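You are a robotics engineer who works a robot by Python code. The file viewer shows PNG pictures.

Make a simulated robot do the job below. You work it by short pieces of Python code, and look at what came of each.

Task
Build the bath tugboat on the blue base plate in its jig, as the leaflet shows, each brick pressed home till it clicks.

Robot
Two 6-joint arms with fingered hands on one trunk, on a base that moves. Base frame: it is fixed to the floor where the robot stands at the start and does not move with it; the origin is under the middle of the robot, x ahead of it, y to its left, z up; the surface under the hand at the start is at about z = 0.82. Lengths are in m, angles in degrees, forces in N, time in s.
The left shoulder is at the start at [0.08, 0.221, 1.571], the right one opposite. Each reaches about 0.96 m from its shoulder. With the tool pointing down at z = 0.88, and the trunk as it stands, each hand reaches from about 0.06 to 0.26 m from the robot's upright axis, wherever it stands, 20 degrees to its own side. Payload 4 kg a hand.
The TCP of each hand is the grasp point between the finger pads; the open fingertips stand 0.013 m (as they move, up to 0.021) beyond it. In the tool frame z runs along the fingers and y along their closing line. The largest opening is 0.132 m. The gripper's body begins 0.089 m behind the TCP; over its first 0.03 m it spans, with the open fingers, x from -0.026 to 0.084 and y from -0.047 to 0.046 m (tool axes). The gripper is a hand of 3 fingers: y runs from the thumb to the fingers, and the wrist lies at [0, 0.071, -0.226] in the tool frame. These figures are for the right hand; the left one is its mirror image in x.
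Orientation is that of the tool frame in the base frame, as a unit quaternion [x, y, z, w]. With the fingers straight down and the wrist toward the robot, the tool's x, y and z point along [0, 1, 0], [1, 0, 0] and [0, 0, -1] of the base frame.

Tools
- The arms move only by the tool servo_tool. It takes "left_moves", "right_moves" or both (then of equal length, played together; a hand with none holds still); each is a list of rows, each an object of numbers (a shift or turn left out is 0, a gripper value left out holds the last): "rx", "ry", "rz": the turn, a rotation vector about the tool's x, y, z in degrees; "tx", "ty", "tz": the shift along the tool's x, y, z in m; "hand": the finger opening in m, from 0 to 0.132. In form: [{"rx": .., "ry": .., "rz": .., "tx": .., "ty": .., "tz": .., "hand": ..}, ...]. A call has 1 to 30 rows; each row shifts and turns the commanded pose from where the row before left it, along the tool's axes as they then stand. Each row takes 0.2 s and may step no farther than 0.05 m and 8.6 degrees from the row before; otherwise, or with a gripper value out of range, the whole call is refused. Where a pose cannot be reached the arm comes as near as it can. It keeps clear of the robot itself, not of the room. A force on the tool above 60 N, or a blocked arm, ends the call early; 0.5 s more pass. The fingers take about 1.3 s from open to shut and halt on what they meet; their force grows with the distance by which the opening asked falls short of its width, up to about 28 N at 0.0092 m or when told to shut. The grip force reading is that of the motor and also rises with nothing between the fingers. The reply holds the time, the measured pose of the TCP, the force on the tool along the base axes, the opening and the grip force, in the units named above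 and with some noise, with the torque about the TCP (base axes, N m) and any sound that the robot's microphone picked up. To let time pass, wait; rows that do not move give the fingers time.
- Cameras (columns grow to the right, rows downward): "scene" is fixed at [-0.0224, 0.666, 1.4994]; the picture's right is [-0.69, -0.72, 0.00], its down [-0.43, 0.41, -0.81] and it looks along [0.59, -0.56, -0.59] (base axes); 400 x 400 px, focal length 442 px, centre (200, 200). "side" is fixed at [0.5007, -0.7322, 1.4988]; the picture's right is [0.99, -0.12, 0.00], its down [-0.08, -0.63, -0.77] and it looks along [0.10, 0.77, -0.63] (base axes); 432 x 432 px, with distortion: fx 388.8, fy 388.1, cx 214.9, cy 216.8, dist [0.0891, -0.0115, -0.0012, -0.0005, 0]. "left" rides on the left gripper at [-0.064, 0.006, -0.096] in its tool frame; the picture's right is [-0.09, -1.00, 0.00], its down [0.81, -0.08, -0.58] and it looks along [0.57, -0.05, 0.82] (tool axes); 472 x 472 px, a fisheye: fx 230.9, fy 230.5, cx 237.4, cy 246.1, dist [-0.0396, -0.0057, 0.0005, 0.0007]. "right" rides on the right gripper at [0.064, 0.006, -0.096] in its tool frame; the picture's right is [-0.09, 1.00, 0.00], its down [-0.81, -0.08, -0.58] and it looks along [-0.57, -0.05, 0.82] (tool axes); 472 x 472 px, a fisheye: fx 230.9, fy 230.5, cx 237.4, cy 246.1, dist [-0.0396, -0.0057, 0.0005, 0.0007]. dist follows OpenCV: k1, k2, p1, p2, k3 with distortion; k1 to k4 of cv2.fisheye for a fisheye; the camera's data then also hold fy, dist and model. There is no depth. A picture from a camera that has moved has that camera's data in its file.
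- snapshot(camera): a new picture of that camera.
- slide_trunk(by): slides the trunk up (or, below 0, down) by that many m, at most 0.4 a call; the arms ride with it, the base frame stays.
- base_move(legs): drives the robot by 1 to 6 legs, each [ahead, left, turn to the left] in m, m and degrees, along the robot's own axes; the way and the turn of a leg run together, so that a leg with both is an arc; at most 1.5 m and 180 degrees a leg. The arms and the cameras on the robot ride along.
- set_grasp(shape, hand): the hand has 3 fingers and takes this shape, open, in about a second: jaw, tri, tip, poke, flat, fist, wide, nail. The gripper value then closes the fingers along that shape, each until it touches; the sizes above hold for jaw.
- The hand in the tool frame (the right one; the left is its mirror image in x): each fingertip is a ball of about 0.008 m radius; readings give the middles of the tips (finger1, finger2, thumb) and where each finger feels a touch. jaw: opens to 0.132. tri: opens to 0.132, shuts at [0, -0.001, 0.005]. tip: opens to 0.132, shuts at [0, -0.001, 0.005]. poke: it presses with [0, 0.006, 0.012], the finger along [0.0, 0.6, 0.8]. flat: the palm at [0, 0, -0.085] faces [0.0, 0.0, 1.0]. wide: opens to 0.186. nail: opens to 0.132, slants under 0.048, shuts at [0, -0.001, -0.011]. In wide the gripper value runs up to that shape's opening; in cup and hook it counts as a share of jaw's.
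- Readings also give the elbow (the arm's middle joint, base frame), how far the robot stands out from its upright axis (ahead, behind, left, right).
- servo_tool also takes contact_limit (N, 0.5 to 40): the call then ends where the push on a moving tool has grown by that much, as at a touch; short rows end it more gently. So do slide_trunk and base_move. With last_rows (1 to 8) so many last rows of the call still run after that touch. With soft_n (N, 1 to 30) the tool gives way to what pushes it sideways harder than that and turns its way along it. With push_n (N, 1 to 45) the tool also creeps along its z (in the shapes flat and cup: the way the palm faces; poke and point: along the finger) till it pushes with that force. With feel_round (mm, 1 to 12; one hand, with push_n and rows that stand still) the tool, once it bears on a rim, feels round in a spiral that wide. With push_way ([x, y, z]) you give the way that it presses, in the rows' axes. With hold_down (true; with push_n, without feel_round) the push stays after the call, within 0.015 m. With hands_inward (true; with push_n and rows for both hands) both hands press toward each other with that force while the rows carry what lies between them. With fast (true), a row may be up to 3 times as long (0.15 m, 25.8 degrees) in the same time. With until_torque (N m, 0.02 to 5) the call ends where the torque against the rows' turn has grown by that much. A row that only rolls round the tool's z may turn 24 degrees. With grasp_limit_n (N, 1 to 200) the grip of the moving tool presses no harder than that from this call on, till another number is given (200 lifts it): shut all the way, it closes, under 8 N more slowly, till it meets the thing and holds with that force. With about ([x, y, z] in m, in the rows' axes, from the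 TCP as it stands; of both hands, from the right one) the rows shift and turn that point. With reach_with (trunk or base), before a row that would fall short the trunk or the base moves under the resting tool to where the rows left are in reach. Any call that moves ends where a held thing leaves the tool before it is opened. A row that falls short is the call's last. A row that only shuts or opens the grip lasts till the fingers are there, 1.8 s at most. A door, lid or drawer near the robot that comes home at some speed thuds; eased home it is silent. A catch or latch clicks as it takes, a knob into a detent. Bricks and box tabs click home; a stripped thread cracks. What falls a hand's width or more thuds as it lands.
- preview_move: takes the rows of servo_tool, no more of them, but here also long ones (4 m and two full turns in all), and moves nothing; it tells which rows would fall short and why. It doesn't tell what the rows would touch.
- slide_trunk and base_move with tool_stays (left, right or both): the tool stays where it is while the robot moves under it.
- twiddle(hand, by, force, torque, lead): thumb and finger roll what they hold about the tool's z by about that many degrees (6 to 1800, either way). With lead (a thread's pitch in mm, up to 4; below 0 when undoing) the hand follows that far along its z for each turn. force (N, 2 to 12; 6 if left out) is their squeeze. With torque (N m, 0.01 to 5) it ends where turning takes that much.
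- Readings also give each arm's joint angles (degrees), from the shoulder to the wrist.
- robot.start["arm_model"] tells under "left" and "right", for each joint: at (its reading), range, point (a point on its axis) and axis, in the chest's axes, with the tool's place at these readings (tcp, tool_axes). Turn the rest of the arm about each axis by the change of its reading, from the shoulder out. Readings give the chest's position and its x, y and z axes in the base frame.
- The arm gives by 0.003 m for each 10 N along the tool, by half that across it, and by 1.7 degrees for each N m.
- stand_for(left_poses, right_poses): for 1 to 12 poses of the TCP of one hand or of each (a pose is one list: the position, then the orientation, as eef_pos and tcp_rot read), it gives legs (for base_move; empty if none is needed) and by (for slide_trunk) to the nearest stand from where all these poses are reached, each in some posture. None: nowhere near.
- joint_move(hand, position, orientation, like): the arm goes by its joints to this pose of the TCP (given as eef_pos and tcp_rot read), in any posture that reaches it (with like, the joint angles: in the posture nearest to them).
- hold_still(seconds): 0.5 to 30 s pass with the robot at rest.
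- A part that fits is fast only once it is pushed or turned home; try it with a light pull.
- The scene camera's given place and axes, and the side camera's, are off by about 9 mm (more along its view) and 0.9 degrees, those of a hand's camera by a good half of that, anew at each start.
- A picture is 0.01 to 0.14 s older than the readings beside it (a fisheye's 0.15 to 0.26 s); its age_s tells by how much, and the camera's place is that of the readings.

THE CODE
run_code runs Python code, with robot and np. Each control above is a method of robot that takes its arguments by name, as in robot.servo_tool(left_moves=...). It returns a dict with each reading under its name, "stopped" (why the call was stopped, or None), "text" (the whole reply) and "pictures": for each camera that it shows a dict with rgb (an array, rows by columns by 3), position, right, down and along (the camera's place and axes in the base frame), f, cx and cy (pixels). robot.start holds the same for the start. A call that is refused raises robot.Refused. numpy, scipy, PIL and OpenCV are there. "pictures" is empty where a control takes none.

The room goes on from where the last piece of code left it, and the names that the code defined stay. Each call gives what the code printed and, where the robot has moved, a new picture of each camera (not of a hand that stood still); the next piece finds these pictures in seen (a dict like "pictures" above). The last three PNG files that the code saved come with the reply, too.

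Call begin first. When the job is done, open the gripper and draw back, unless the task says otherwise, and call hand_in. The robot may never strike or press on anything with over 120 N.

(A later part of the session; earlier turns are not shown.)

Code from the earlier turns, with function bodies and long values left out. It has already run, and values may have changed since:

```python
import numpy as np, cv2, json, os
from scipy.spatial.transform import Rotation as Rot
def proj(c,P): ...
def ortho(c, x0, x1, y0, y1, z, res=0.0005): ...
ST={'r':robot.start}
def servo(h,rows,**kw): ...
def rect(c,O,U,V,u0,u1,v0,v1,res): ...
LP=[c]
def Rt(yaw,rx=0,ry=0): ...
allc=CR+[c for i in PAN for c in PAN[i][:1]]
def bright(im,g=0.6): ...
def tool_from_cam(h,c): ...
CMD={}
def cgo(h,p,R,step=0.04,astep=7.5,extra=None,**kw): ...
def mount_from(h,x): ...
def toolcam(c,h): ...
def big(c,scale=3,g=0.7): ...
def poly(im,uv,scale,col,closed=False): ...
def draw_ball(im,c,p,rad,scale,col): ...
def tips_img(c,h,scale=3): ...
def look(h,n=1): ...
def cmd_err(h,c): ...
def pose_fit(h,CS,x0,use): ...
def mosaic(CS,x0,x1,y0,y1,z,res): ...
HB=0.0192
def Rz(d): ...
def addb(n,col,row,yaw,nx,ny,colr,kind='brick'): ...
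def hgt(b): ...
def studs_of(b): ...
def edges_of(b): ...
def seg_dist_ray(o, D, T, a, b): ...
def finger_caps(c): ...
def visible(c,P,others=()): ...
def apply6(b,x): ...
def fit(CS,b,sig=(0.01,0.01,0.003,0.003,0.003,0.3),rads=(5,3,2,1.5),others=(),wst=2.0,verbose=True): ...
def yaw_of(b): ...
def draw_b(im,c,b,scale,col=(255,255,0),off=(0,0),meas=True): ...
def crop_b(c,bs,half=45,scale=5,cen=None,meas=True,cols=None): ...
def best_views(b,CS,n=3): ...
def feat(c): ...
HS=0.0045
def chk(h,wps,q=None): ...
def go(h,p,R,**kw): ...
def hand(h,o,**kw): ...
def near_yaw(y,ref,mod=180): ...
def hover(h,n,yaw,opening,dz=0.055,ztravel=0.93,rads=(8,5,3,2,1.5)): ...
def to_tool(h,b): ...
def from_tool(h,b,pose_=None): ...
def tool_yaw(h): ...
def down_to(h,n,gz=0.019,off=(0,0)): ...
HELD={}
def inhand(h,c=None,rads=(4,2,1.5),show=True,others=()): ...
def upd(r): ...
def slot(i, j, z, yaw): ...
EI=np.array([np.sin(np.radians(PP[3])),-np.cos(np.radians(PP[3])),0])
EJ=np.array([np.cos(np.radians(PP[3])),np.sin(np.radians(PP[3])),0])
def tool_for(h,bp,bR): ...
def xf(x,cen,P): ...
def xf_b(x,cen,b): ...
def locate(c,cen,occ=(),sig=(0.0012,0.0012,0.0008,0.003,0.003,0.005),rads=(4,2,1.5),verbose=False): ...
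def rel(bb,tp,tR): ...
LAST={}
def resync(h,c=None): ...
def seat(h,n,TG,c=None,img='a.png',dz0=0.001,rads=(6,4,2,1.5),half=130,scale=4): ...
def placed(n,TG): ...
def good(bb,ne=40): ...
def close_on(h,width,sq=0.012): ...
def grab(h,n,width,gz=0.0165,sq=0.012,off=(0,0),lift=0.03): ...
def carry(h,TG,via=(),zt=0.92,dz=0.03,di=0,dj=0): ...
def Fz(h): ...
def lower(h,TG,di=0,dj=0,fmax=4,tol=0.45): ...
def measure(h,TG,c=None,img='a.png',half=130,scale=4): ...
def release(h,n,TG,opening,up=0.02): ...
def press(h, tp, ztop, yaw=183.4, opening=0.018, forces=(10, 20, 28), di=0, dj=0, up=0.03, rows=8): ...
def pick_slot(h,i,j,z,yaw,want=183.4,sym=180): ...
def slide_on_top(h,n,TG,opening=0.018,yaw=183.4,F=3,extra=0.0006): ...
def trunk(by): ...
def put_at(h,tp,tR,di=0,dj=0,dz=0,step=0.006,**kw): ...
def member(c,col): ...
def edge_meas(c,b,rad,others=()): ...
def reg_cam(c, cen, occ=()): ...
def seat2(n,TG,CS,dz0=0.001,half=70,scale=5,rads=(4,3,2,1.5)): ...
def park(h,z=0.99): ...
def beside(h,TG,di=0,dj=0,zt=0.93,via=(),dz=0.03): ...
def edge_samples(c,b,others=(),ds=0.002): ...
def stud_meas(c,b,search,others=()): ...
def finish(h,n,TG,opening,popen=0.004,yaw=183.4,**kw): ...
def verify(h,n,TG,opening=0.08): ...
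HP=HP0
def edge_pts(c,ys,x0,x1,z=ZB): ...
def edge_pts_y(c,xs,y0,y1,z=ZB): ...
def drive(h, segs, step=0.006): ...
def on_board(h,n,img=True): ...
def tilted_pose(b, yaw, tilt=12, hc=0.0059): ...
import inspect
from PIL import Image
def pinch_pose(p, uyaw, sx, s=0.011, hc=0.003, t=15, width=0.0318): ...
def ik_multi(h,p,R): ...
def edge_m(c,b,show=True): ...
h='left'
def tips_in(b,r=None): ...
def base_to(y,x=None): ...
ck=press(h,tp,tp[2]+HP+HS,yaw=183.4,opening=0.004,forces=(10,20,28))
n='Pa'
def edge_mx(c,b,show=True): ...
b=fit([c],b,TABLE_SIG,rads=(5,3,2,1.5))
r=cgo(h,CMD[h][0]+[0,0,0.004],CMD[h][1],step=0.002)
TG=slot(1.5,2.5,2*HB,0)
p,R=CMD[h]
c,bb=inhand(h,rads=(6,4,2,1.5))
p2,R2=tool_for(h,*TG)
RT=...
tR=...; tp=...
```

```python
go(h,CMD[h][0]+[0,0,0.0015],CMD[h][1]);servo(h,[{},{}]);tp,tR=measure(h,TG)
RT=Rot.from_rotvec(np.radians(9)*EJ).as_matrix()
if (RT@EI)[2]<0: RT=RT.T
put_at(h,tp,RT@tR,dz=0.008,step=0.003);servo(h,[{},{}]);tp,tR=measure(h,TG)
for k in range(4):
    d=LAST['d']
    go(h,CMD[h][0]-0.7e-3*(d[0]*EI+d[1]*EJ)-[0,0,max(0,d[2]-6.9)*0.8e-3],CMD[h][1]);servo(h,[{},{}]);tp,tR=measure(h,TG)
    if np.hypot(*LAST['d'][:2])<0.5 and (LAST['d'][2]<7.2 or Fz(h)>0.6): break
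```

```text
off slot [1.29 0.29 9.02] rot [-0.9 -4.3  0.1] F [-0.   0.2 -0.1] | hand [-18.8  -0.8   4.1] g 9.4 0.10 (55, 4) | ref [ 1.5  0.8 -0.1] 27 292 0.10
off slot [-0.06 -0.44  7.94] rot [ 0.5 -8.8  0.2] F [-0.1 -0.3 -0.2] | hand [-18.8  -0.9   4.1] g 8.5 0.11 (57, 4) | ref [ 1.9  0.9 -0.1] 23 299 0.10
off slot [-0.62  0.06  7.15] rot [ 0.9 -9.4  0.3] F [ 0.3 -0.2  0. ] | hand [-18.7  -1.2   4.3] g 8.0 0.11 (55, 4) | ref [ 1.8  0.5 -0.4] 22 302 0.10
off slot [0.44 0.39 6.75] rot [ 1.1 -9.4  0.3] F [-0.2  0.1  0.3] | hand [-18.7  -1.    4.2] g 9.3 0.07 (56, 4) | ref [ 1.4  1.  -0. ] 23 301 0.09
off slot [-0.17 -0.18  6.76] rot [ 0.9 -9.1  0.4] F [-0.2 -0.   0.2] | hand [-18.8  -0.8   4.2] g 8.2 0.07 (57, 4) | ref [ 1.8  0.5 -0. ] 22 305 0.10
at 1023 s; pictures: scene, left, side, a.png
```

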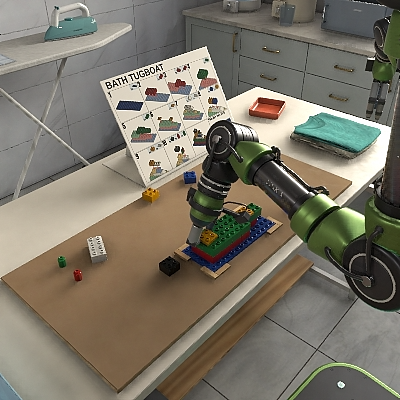

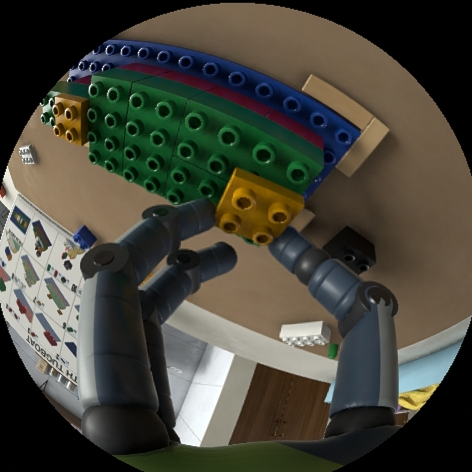

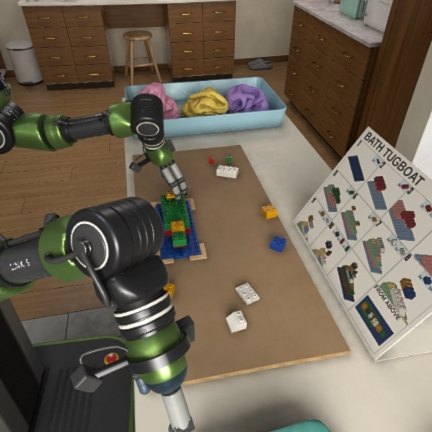

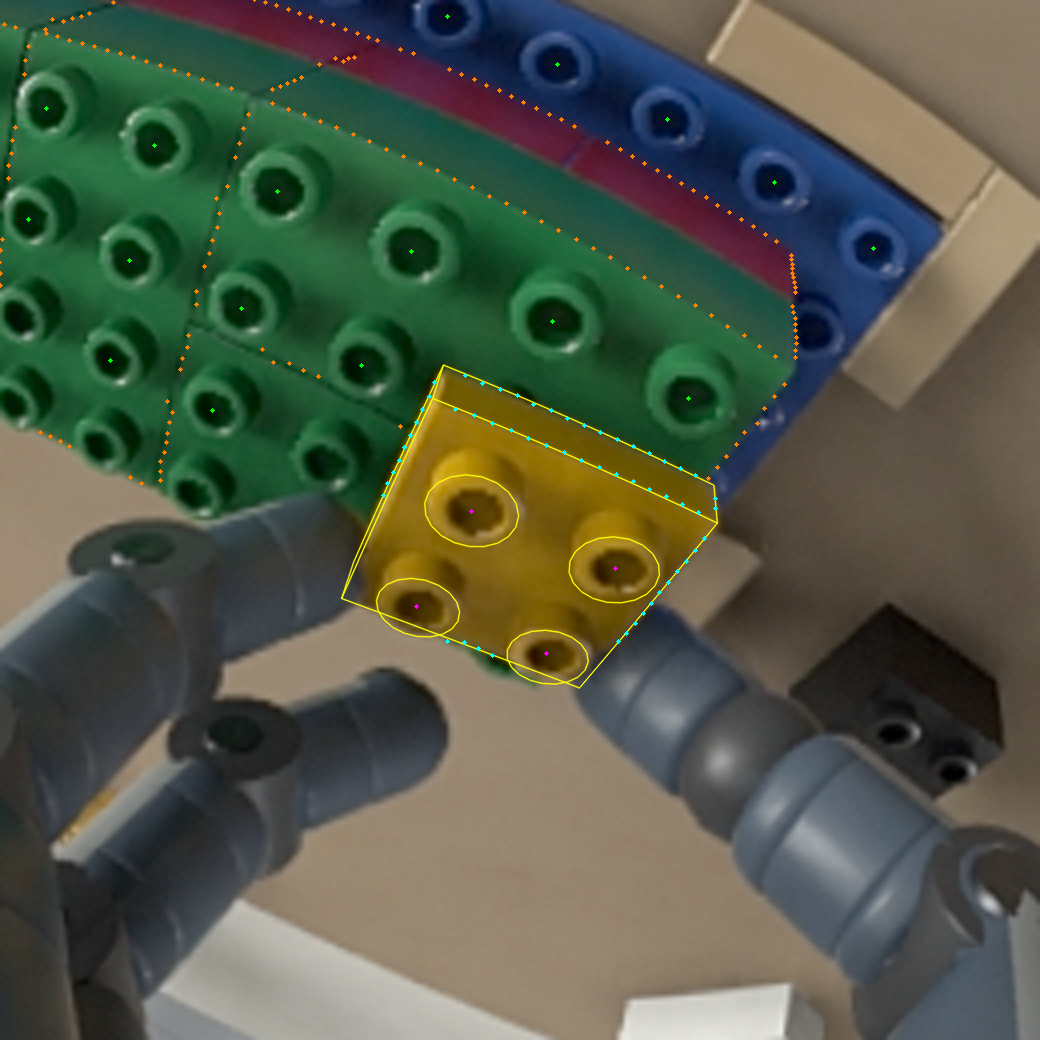

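```python
r=servo(h,[{'hand':0.040},{}]);print(r['stopped'],r[h+'_grip_force'],r.get(h+'_touch'),r.get('heard'))
p,R=CMD[h];go(h,p+[0,0,0.018],R,step=0.006)
tp,tR=seat(h,n,TG,dz0=0.004,rads=(9,6,4,2,1.5))
```

```text
None 0.0 None None
Pa off slot (i,j,z) mm [0.1  0.14 4.13] rot [ 1.2  -0.27 -0.25] res 0.06 (71, 4) | ref [2.2 0.5 0.3] 33 325 0.11
at 1026 s; pictures: scene, left, side, a.png
```

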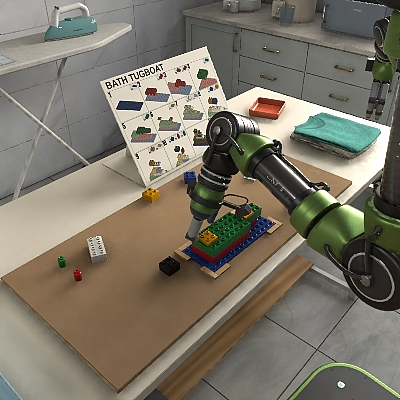

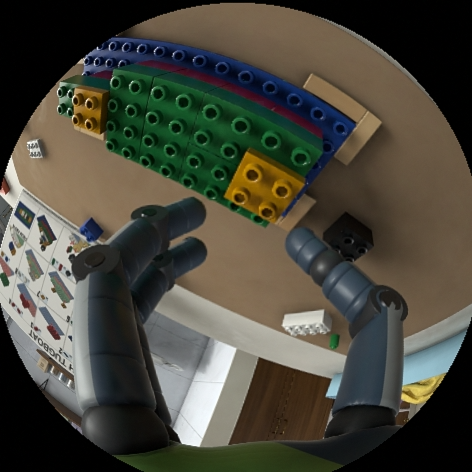

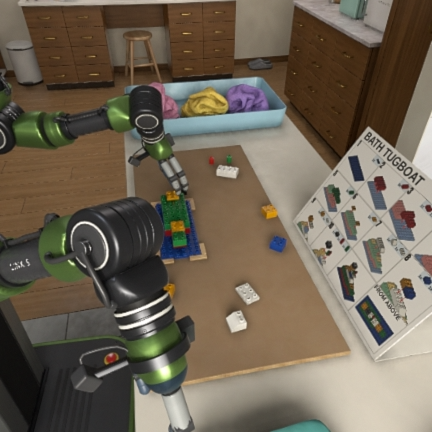

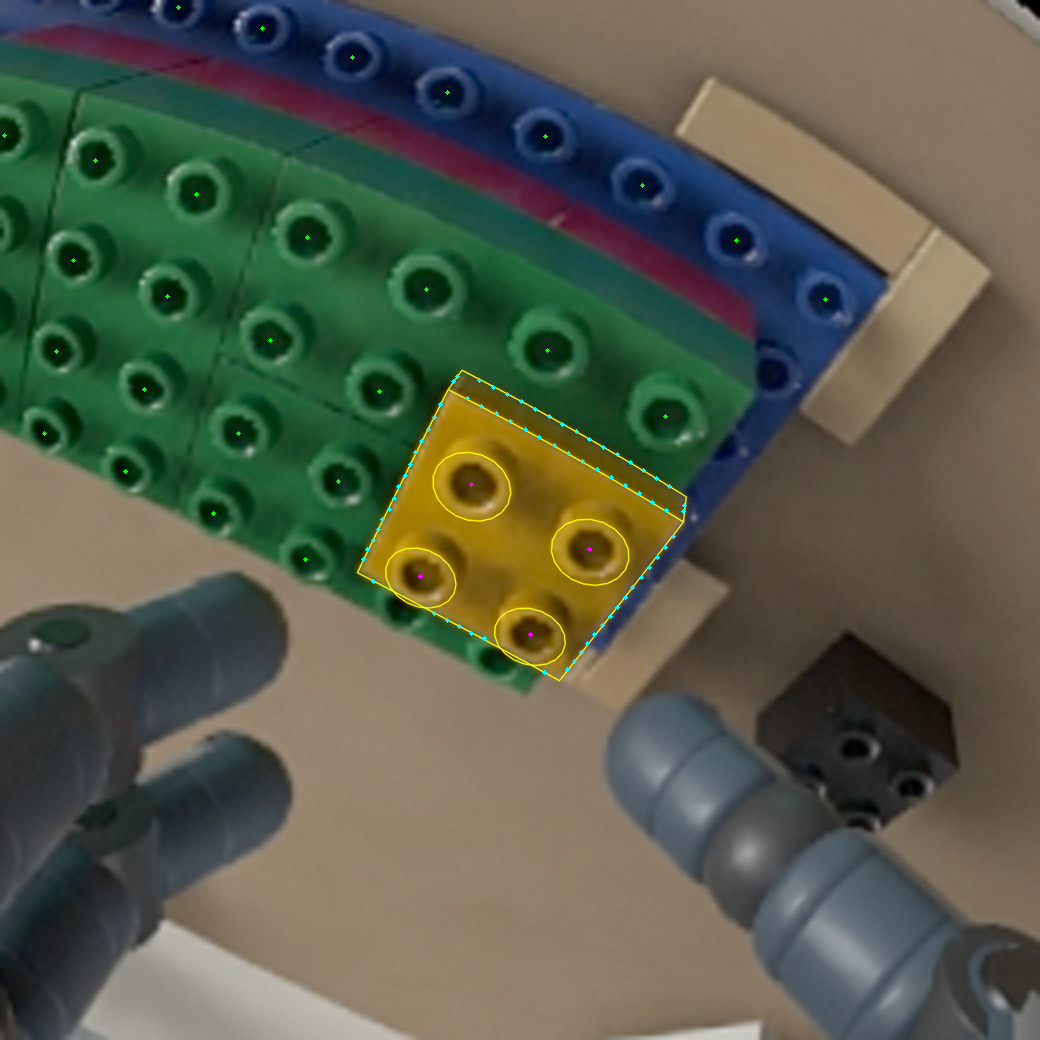

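```python
print(ik_multi(h,np.array([tp[0],tp[1],0.93]),Rt(273.4)),ik_multi(h,np.array([tp[0],tp[1],0.93]),Rt(183.4)))
p,R=CMD[h];go(h,p+[0,0,0.012],R)
go(h,[tp[0],tp[1],0.921],Rt(273.4))
tp,tR=seat(h,n,TG,dz0=0.004)
assert np.hypot(*LAST['d'][:2])<1
ck=press(h,tp,tp[2]+HP+HS,yaw=273.4,opening=0.004,forces=(10,20,28),up=0.024)
ok=verify(h,n,TG)
if ck: placed(n,TG)
```

```text
[] [array([  -6.,  -18.,    0.,  124.,   -6.,  -67., -171.])]
  limit left [0.495 0.14  0.921] [ -15.   -5.    0.  111.  -42. -114.  -86.] 0.0
Traceback (most recent call last):
  File "code144", line 4, in <module>
    go(h,[tp[0],tp[1],0.921],Rt(273.4))
    ~~^^^^^^^^^^^^^^^^^^^^^^^^^^^^^^^^^
  File "code33", line 20, in go
    assert chk(h,[(p,R)]),'reach'
           ~~~^^^^^^^^^^^
AssertionError: reach
at 1027 s; pictures: scene, left, side
```

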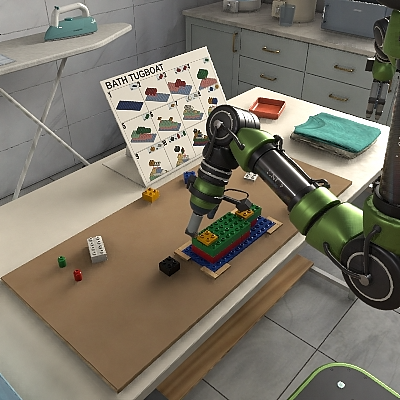

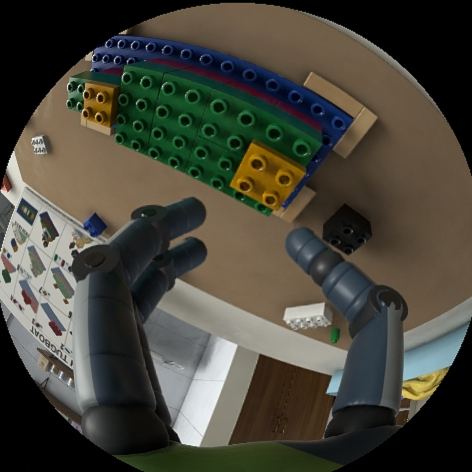

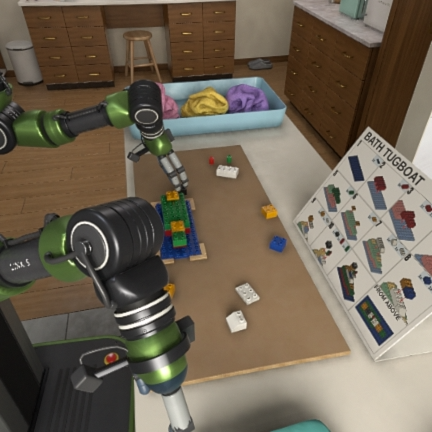

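```python
go(h,[tp[0]+0.01,tp[1]+0.01,0.955],Rt(235))
base_to(0.0)
go(h,[tp[0],tp[1],0.95],Rt(183.4));go(h,[tp[0],tp[1],0.921],Rt(183.4),step=0.015)
tp,tR=seat(h,n,TG,dz0=0.004)
assert np.hypot(*LAST['d'][:2])<1
ck=press(h,tp,tp[2]+HP+HS,yaw=183.4,opening=0.004,forces=(10,20,28))
ok=verify(h,n,TG)
if ck: placed(n,TG)
```

```text
None [0.0863, -0.0009, -0.1] [0.0903, -0.0069, 1.4629]
Pa off slot (i,j,z) mm [-0.02  0.13  4.34] rot [ 1.11 -0.93 -0.18] res 0.11 (59, 4) | ref [0.8 0.6 0.8] 19 200 0.12
t=1040.5 left p=[0.4935 0.1391 0.904 ] yaw=-176.4 z=[ 0.0086 -0.0026 -1.    ] F=[-1.3, 0.9, 10.5] T=[0.02, 0.02, -0.04] open=0.0032 g=0.1 stop=None
   [heard] click
t=1042.8 left p=[0.495  0.1389 0.899 ] yaw=-176.4 z=[ 0.0114 -0.0025 -0.9999] F=[-2.0, 1.8, 19.4] T=[0.01, 0.03, 0.06] open=0.005 g=3.9 stop=None
   [stopped in row 3 (left hand)] the held thing left the tool; the commanded pose is now the measured one
CLICK
Pa off slot (i,j,z) mm [0.05 0.12 0.36] rot [ 0.22 -0.6  -0.29] res 0.10 (45, 4) | ref [1.4 0.8 0.7] 22 215 0.16
home
at 1046 s; pictures: scene, right, left, side, a.png
```

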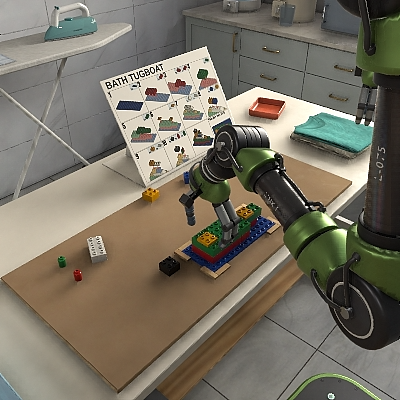

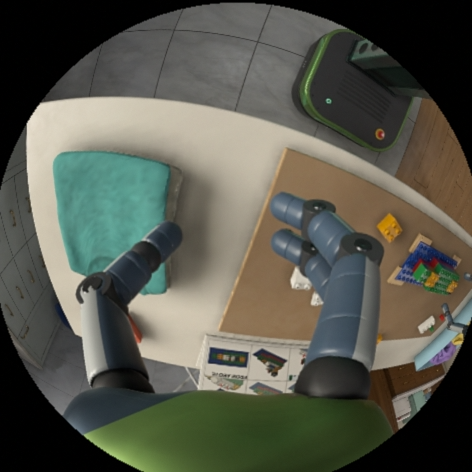

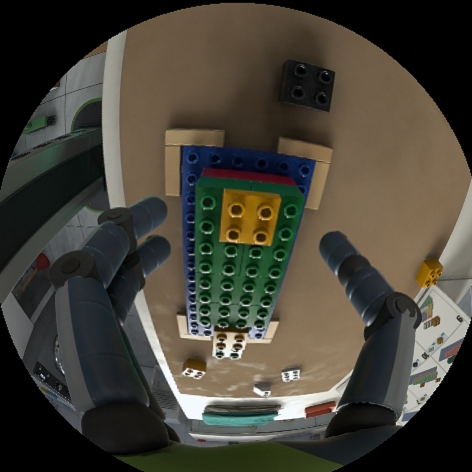

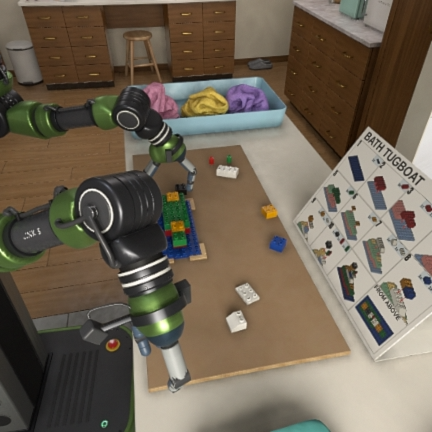

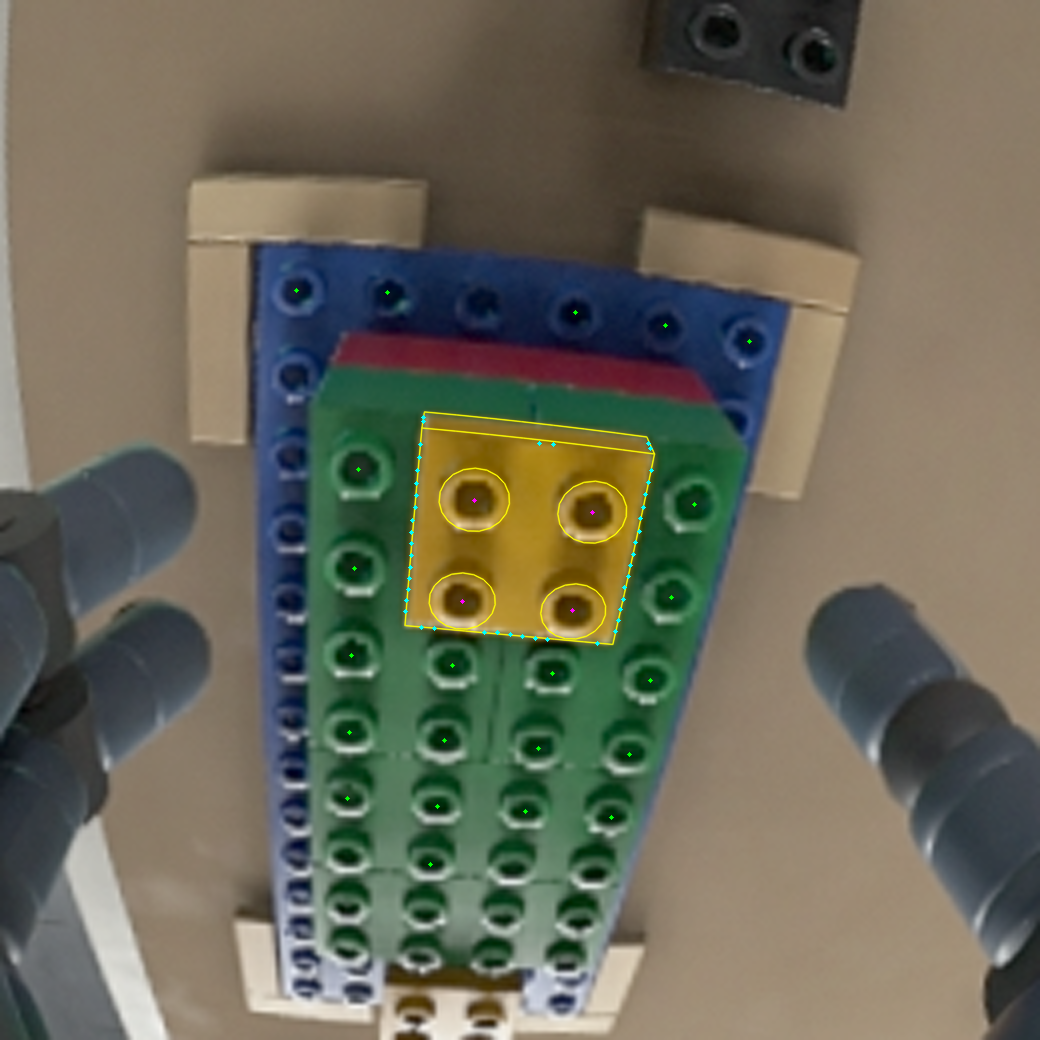

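```python
park('left')
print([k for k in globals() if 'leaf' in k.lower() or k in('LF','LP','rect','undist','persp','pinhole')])
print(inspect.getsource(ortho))
h='right';print(CMD[h][0])
go(h,[0.62,-0.30,1.0],Rt(100),extra={'hand':0.11})
go(h,[0.74,-0.22,0.985],Rt(94),step=0.03)
c=look(h,3)
Image.fromarray(bright(c['rgb'],0.8)).resize((944,944),Image.LANCZOS).save('a.png')
```

```text
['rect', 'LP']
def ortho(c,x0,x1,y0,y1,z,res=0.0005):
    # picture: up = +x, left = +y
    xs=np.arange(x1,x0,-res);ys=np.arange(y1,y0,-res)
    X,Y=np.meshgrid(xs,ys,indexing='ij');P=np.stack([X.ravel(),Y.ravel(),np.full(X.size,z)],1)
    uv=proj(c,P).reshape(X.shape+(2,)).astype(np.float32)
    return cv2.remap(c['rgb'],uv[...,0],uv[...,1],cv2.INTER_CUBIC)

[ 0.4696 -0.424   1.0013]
at 1054 s; pictures: scene, right, left, side, a.png
```

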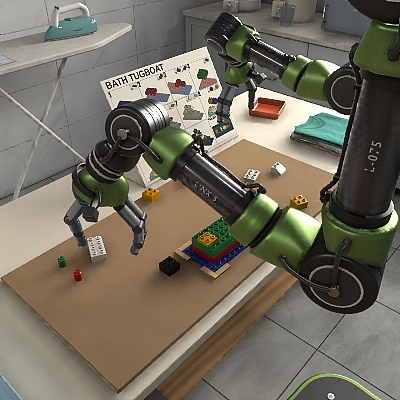

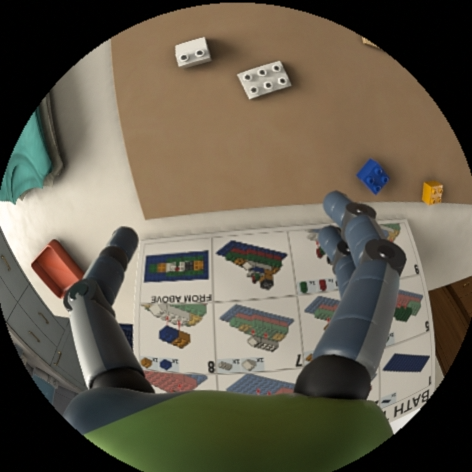

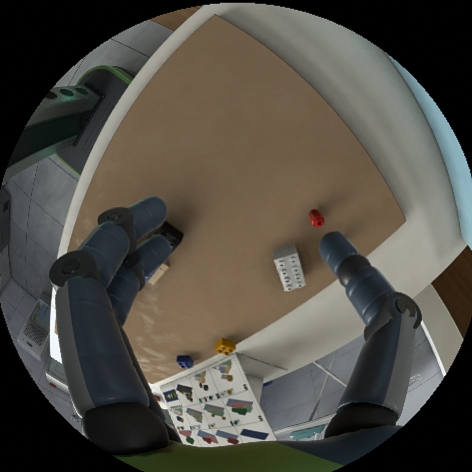

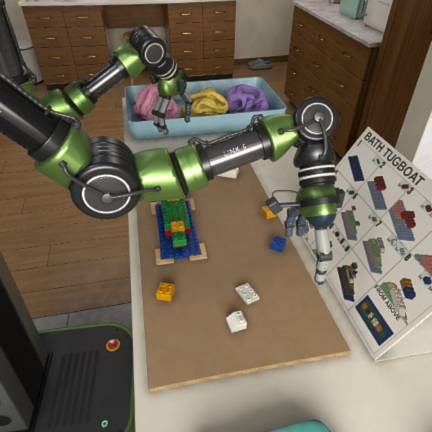

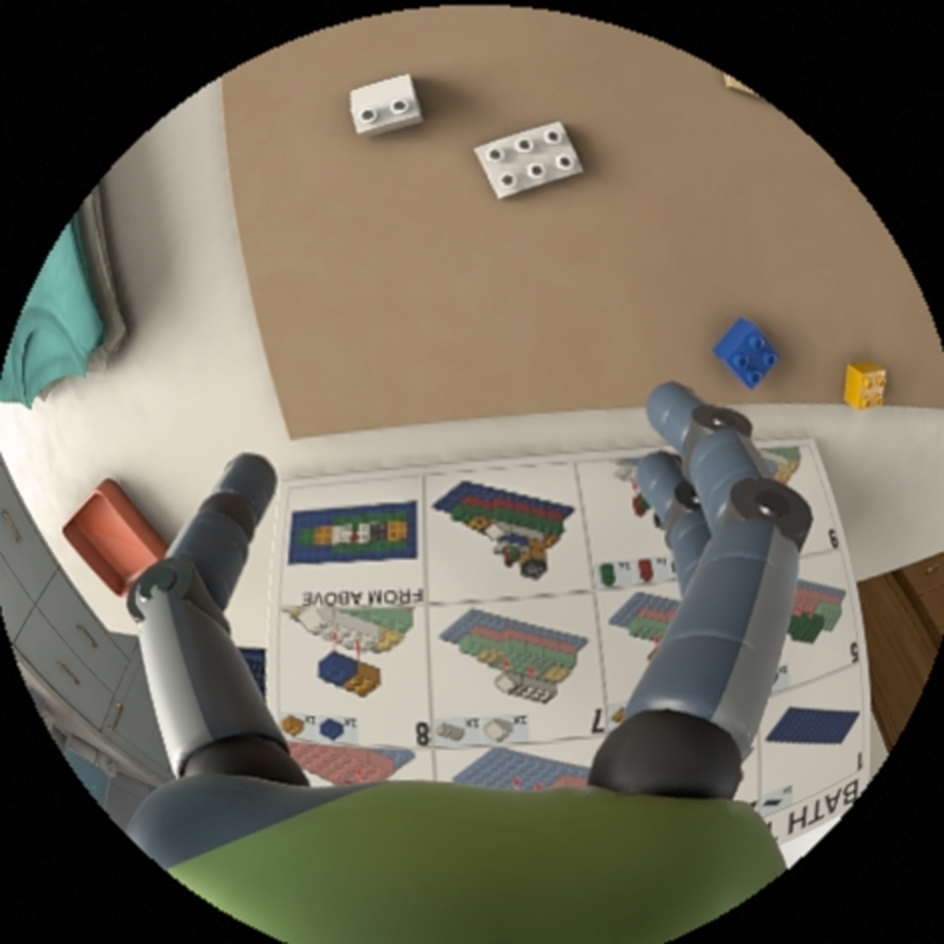

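```python
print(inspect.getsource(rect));print(LP if len(str(LP))<600 else type(LP))
import os,glob
print([(f,os.path.getsize(f)) for f in sorted(glob.glob('*.png'),key=os.path.getmtime)])
def iscam(v): return isinstance(v,dict) and 'rgb' in v and 'position' in v
for k,v in list(globals().items()):
    if iscam(v): print(k,np.round(v['position'],3),np.round(v['along'],2))
    elif isinstance(v,(list,tuple)) and len(v) and iscam(v[0]): print(k,len(v),[np.round(x['position'],2).tolist() for x in v if iscam(x)][:14])
    elif isinstance(v,dict) and len(v) and iscam(list(v.values())[0]): print(k,list(v.keys())[:20])
```

```text
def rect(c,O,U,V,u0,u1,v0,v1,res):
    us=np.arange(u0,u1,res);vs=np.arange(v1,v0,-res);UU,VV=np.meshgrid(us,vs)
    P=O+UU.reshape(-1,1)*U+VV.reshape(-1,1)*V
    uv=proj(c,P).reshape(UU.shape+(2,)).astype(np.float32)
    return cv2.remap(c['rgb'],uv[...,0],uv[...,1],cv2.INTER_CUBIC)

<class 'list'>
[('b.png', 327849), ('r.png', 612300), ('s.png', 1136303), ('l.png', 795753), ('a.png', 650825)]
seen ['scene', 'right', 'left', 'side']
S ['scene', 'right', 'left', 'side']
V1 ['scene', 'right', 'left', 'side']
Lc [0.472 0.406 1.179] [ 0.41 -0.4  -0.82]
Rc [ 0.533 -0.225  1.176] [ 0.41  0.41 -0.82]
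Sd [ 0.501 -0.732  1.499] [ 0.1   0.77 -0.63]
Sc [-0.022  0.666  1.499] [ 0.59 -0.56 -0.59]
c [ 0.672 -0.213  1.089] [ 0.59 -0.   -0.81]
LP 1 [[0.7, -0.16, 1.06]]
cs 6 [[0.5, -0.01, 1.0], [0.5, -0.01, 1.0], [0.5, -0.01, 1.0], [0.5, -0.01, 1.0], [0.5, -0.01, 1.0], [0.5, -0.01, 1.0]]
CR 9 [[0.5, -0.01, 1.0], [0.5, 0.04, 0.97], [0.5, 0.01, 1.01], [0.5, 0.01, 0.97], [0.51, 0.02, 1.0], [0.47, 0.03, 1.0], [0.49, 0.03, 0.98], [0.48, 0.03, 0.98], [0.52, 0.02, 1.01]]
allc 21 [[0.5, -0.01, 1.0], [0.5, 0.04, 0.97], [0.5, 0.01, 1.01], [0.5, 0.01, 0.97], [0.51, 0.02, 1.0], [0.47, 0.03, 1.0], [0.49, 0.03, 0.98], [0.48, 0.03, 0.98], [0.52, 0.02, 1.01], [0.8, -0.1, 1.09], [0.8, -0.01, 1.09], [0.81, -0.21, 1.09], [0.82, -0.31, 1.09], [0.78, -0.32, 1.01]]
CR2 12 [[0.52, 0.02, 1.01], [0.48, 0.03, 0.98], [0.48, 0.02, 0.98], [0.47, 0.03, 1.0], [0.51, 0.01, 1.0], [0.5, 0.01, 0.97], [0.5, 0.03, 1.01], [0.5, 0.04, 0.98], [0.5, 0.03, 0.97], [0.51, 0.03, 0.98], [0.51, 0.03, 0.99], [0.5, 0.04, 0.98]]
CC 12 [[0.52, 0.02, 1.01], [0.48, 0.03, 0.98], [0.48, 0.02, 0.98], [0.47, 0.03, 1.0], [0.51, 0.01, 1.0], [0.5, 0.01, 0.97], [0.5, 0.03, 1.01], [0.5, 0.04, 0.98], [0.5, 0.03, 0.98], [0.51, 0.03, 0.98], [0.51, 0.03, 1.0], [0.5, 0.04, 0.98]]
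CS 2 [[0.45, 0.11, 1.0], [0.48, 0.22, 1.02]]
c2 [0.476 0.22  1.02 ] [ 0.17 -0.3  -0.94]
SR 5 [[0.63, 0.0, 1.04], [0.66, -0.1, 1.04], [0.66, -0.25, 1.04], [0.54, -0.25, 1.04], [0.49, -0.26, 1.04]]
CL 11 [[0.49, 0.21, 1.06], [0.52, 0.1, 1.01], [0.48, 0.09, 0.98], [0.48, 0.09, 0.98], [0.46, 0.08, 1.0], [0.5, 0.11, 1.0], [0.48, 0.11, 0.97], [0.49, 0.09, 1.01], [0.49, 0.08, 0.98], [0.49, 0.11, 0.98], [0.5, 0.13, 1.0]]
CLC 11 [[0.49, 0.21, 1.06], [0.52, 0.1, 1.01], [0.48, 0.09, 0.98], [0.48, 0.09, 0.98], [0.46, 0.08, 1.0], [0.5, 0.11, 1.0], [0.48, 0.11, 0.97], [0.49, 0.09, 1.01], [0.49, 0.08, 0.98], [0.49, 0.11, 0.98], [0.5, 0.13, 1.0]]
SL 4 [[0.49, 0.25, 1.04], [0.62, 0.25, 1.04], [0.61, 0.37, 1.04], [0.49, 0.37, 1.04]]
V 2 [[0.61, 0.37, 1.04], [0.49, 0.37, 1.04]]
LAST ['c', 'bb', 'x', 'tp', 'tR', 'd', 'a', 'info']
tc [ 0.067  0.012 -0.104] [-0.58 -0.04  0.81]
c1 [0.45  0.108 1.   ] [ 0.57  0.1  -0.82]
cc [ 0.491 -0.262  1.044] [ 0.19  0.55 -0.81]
at 1054 s; pictures: none, as the robot has not moved
```

```python
LV=[x for x in allc if x['position'][0]>0.7]
print([(np.round(x['position'],2).tolist(),np.round(x['along'],2).tolist()) for x in LV])
def pin(cv,size=640,fov=80):
    f=size/2/np.tan(np.radians(fov/2));al=cv['along'];ri=np.cross(al,[0,0,1.]);ri/=np.linalg.norm(ri);dn=np.cross(al,ri)
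    u,v=np.meshgrid(np.arange(size)-size/2,np.arange(size)-size/2)
    P=cv['position']+0.15*(al+u.reshape(-1,1)/f*ri+v.reshape(-1,1)/f*dn)
    uv=proj(cv,P).reshape(size,size,2).astype(np.float32)
    return cv2.remap(cv['rgb'],uv[...,0],uv[...,1],cv2.INTER_CUBIC)
ims=[pin(x,520,95) for x in LV]
while len(ims)%3: ims.append(ims[0]*0)
Image.fromarray(np.vstack([np.hstack(ims[i:i+3]) for i in range(0,len(ims),3)])).save('a.png')
```

```text
[([0.8, -0.1, 1.09], [0.88, 0.06, -0.47]), ([0.8, -0.01, 1.09], [0.88, 0.06, -0.47]), ([0.81, -0.21, 1.09], [0.88, 0.06, -0.47]), ([0.82, -0.31, 1.09], [0.88, 0.06, -0.48]), ([0.78, -0.32, 1.01], [0.88, 0.07, -0.47]), ([0.77, -0.21, 1.01], [0.88, 0.07, -0.47]), ([0.76, -0.11, 1.01], [0.88, 0.06, -0.47]), ([0.75, -0.01, 1.01], [0.88, 0.06, -0.47]), ([0.71, -0.01, 0.95], [0.88, 0.07, -0.47]), ([0.72, -0.11, 0.95], [0.88, 0.07, -0.47]), ([0.73, -0.21, 0.95], [0.88, 0.06, -0.47]), ([0.74, -0.32, 0.94], [0.88, 0.06, -0.47])]
at 1054 s; pictures: none, as the robot has not moved
```

View a.png

```text
The path a.png is not an absolute path, it should start with `/`. Maybe you meant /a.png?
```

```python
print(os.getcwd())
ims=[pin(LV[k],700,70) for k in (5,4,8,9,10,11)]
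Image.fromarray(np.hstack(ims[:2])).save('lf1.png');Image.fromarray(np.hstack(ims[2:4])).save('lf2.png');Image.fromarray(np.hstack(ims[4:])).save('lf3.png')
```

```text
/workdir/runs/start0
at 1054 s; pictures: lf1.png, lf2.png, lf3.png
```

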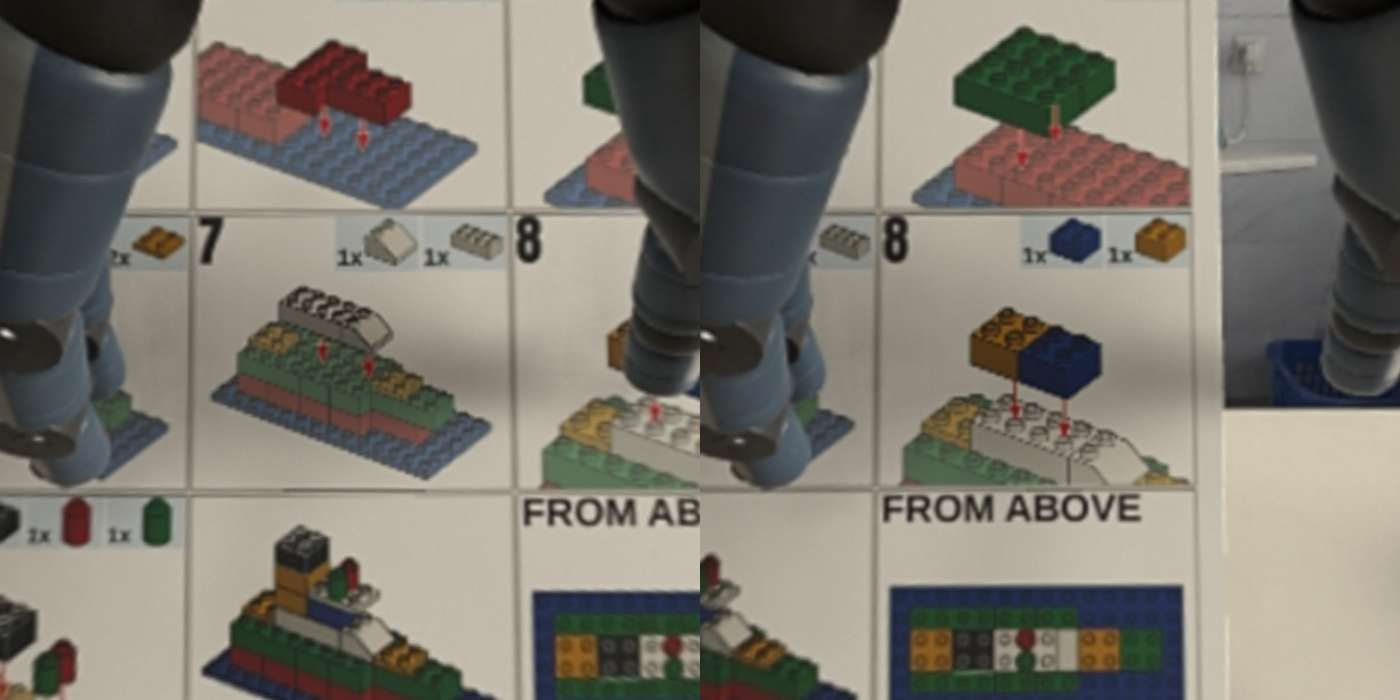

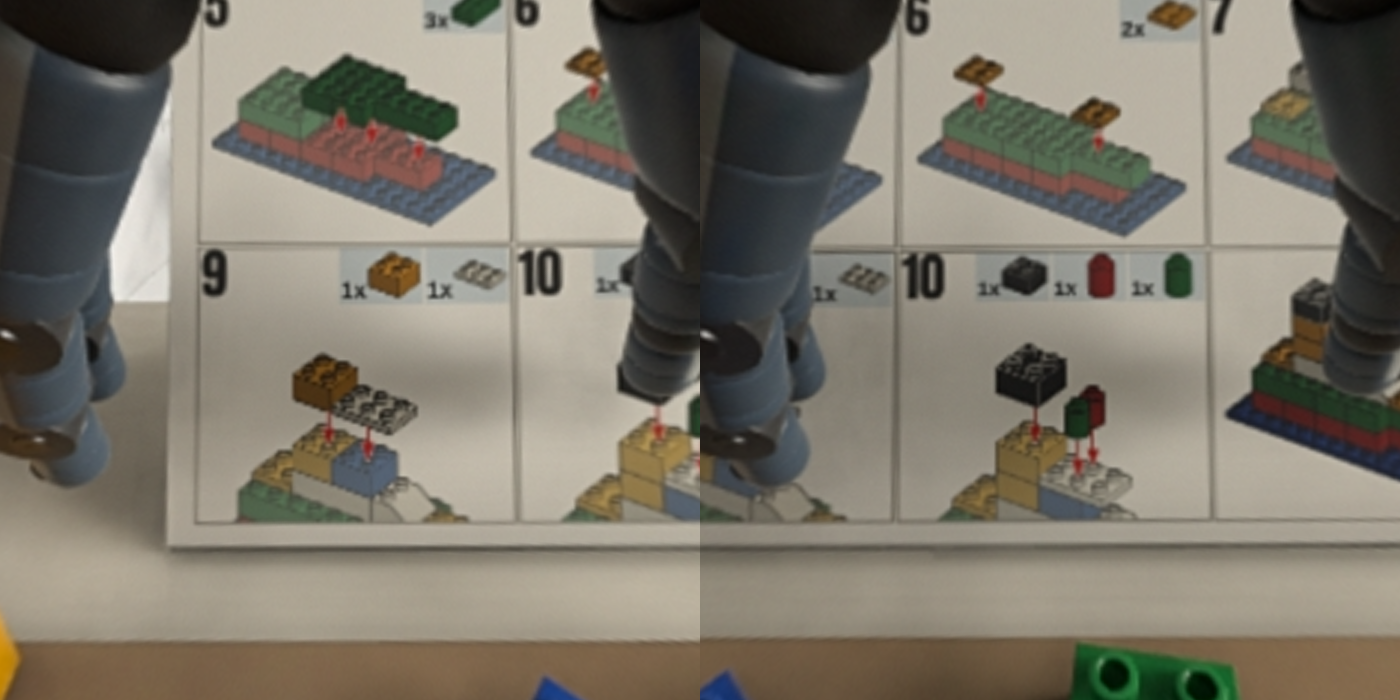

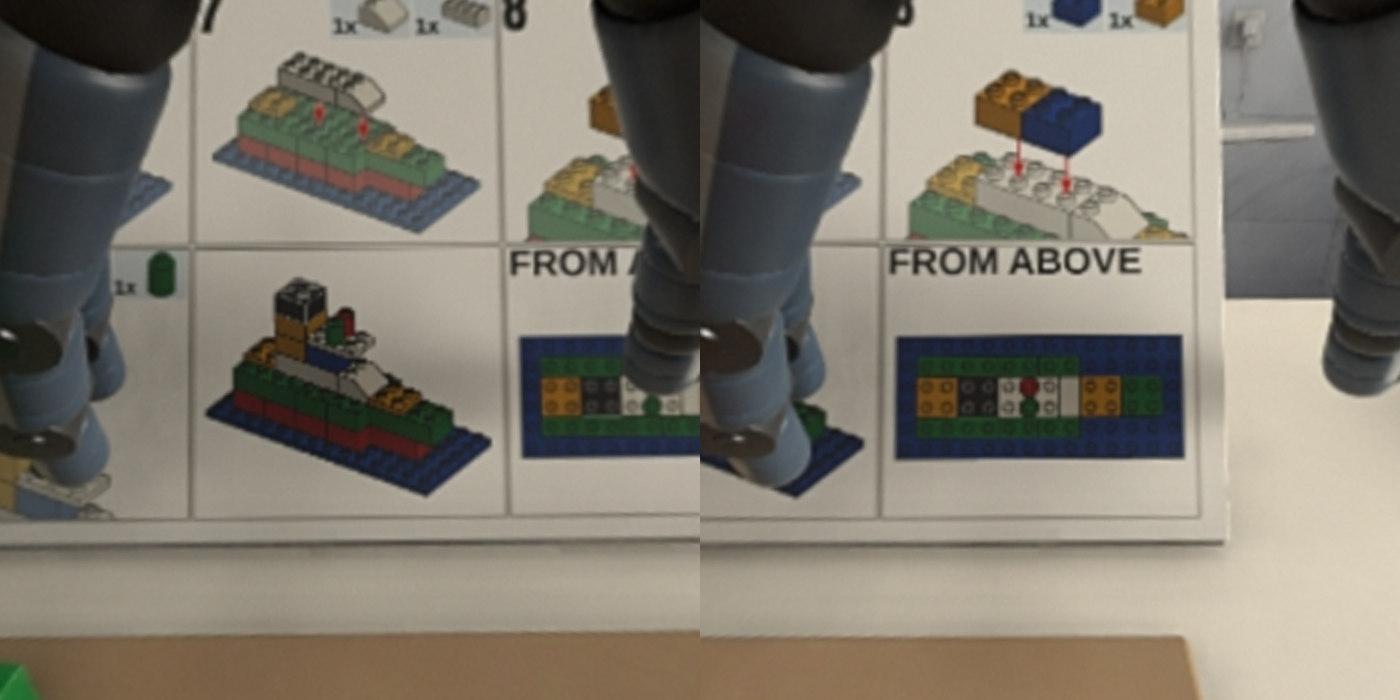

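```python
go('right',[0.60,-0.30,0.99],Rt(110));go('right',[0.52,-0.33,0.99],Rt(135))
h='left';n='W'
c=hover(h,n,246.7,0.050,ztravel=0.94)
grab(h,n,0.0318,gz=0.0185,sq=0.011)
```

```text
cmd err (array([-0.1, -0.1, -0.2]), array([-0.15,  0.  , -0.2 ]))
W [0.6717 0.3079 0.833 ] yaw -23.1 up [-0. -0.] res 0.14 (118, 8)
t=1062.4 left p=[0.6712 0.3066 0.8517] yaw=-113.1 z=[-0.0028 -0.0035 -1.    ] F=[-0.7, 0.8, 0.2] T=[-0.03, -0.01, 0.04] open=0.0493 g=0.1 stop=None
W [0.6719 0.3079 0.8319] yaw -23.4 up [-0. -0.] res 0.13 (115, 8)
in tool mm [ 0.1141 -0.0932 19.6126]
t=1066.3 left p=[0.671  0.3066 0.8515] yaw=-113.1 z=[-0.0028 -0.0035 -1.    ] F=[0.1, 0.3, -0.9] T=[0.01, 0.0, 0.0] open=0.0286 g=24.0 stop=None
[[-0.012, 0.0223, 0.0038], [0.0119, 0.0219, 0.0057], [0.0005, -0.0216, 0.0033]] [[-0.0112, 0.0174, 0.0055], [0.0127, 0.0173, 0.005], [0.0003, -0.0148, 0.0035]]
in hand W mm [ 0.3  1.4 18.5] up [-0.3  2.2] yaw 0.5 res 0.13 (81, 8) open 0.0286 g 23.5
[[-0.012, 0.0223, 0.0038], [0.0119, 0.0219, 0.0057], [0.0005, -0.0216, 0.0033]] [[-0.0112, 0.0163, 0.0052], [0.0119, 0.0173, 0.0052], [0.0, -0.0146, 0.0031]]
at 1068 s; pictures: scene, right, left, side, a.png
```

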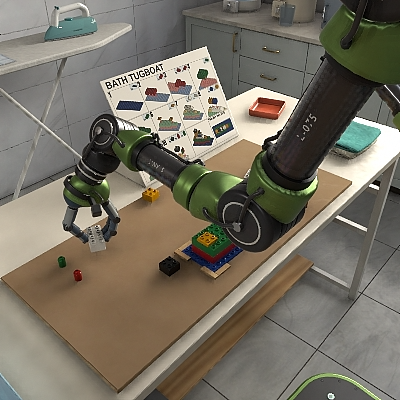

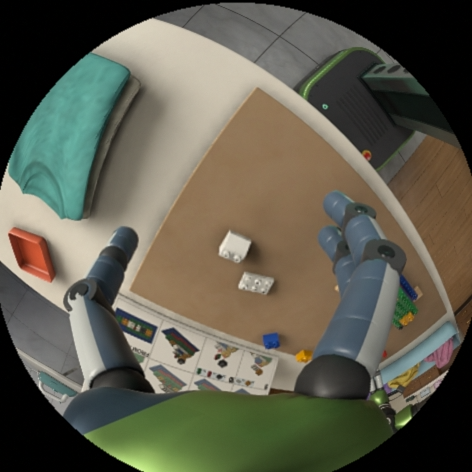

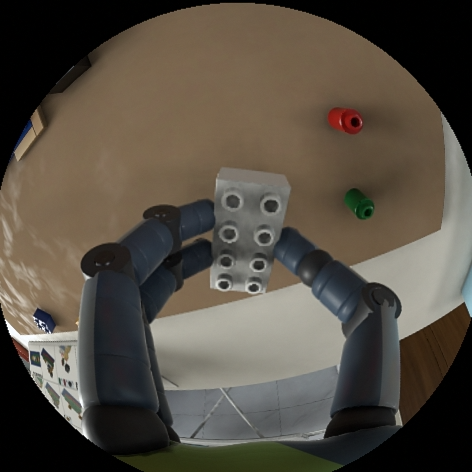

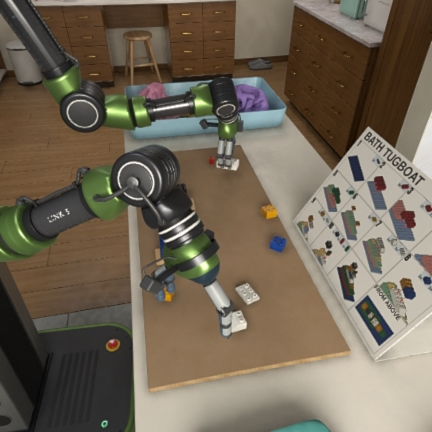

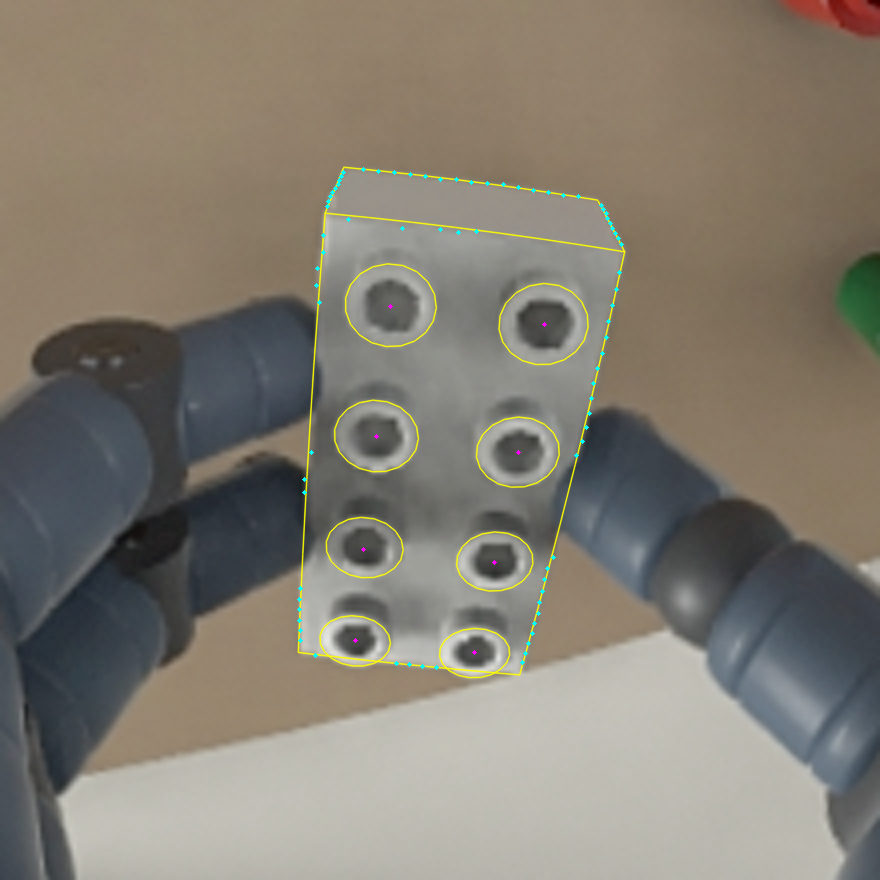

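```python
TG=pick_slot(h,4.5,2.5,2*HB,90)
tp,tR=carry(h,TG,zt=0.94,dz=0.03,di=0.001)
assert good(LAST['bb'],20)
put_at(h,tp,tR,di=0.0008,dz=0.014);tp,tR=measure(h,TG)
for k in range(3):
    put_at(h,tp,tR,di=0.0004,dz=0.0085,step=0.004);tp,tR=measure(h,TG)
    if np.hypot(LAST['d'][0]-0.4,LAST['d'][1])<0.4 and abs(LAST['a'][2])<0.5: break
print(lower(h,TG,di=0.0003,fmax=2),ST['r'].get(h+'_touch'))
```

```text
off slot [ 1.19 -1.12 29.01] rot [-0.1  0.1  0.3] F [-0.1  0.2 -0.1] | hand [ 0.3  1.  18.5] g 23.3 0.12 (91, 8) | ref [1.5 0.3 1. ] 14 189 0.11
off slot [ 0.78  0.19 14.3 ] rot [-0.2 -0.2 -0.2] F [ 0.3  0.1 -0.3] | hand [ 0.2  1.1 18.4] g 23.0 0.10 (92, 8) | ref [1.2 0.3 0.8] 17 184 0.11
off slot [1.24 0.62 7.76] rot [-1.6  0.1 -0. ] F [-0.1 -0.2 -0.2] | hand [ 0.1  0.6 18.6] g 21.1 0.13 (92, 8) | ref [1.  1.3 1.3] 16 192 0.13
off slot [-0.35  0.34  8.72] rot [0.1 0.4 0.4] F [ 0.1 -0.2 -0.3] | hand [ 0.2  0.6 18.7] g 20.9 0.13 (92, 8) | ref [0.8 0.4 1. ] 17 200 0.20
off slot [ 1.08 -0.25  8.9 ] rot [-0.1 -0.2 -0.2] F [-0.2  0.1 -0.3] | hand [ 0.1  0.6 18.6] g 21.3 0.12 (92, 8) | ref [0.9 1.2 0.7] 17 196 0.18
off slot [-0.19 -0.56  6.37] rot [-0.   0.1 -0.1] F [ 0.2 -0.4 -0.2] | hand [ 0.1  0.6 18.6] g 21.4 0.13 (78, 8) | ref [1.5 0.8 0.6] 16 177 0.16
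off slot [0.09 0.32 5.83] rot [-0.  -0.2 -0.1] F [ 0.3 -0.3  0. ] | hand [ 0.1  0.7 18.6] g 21.2 0.15 (77, 8) | ref [1.2 0.5 1. ] 16 198 0.17
off slot [ 0.09 -0.14  3.45] rot [-0.3  0.1  0. ] F [-0.2  0.7  1.5] | hand [ 0.   0.6 18.4] g 21.7 0.14 (74, 8) | ref [1.4 0.4 0.9] 17 195 0.20
off slot [ 0.07 -0.11  3.37] rot [-0.5  0.2 -0. ] F [0.4 1.2 3.6] | hand [-0.1  0.6 18.3] g 21.9 0.16 (73, 8) | ref [ 1.3  0.5 -0.1] 17 199 0.22
True [[-0.0106, 0.0153, 0.0041], [0.0117, 0.0156, 0.0037], [-0.0002, -0.0161, 0.0043]]
at 1085 s; pictures: scene, left, side, a.png
```

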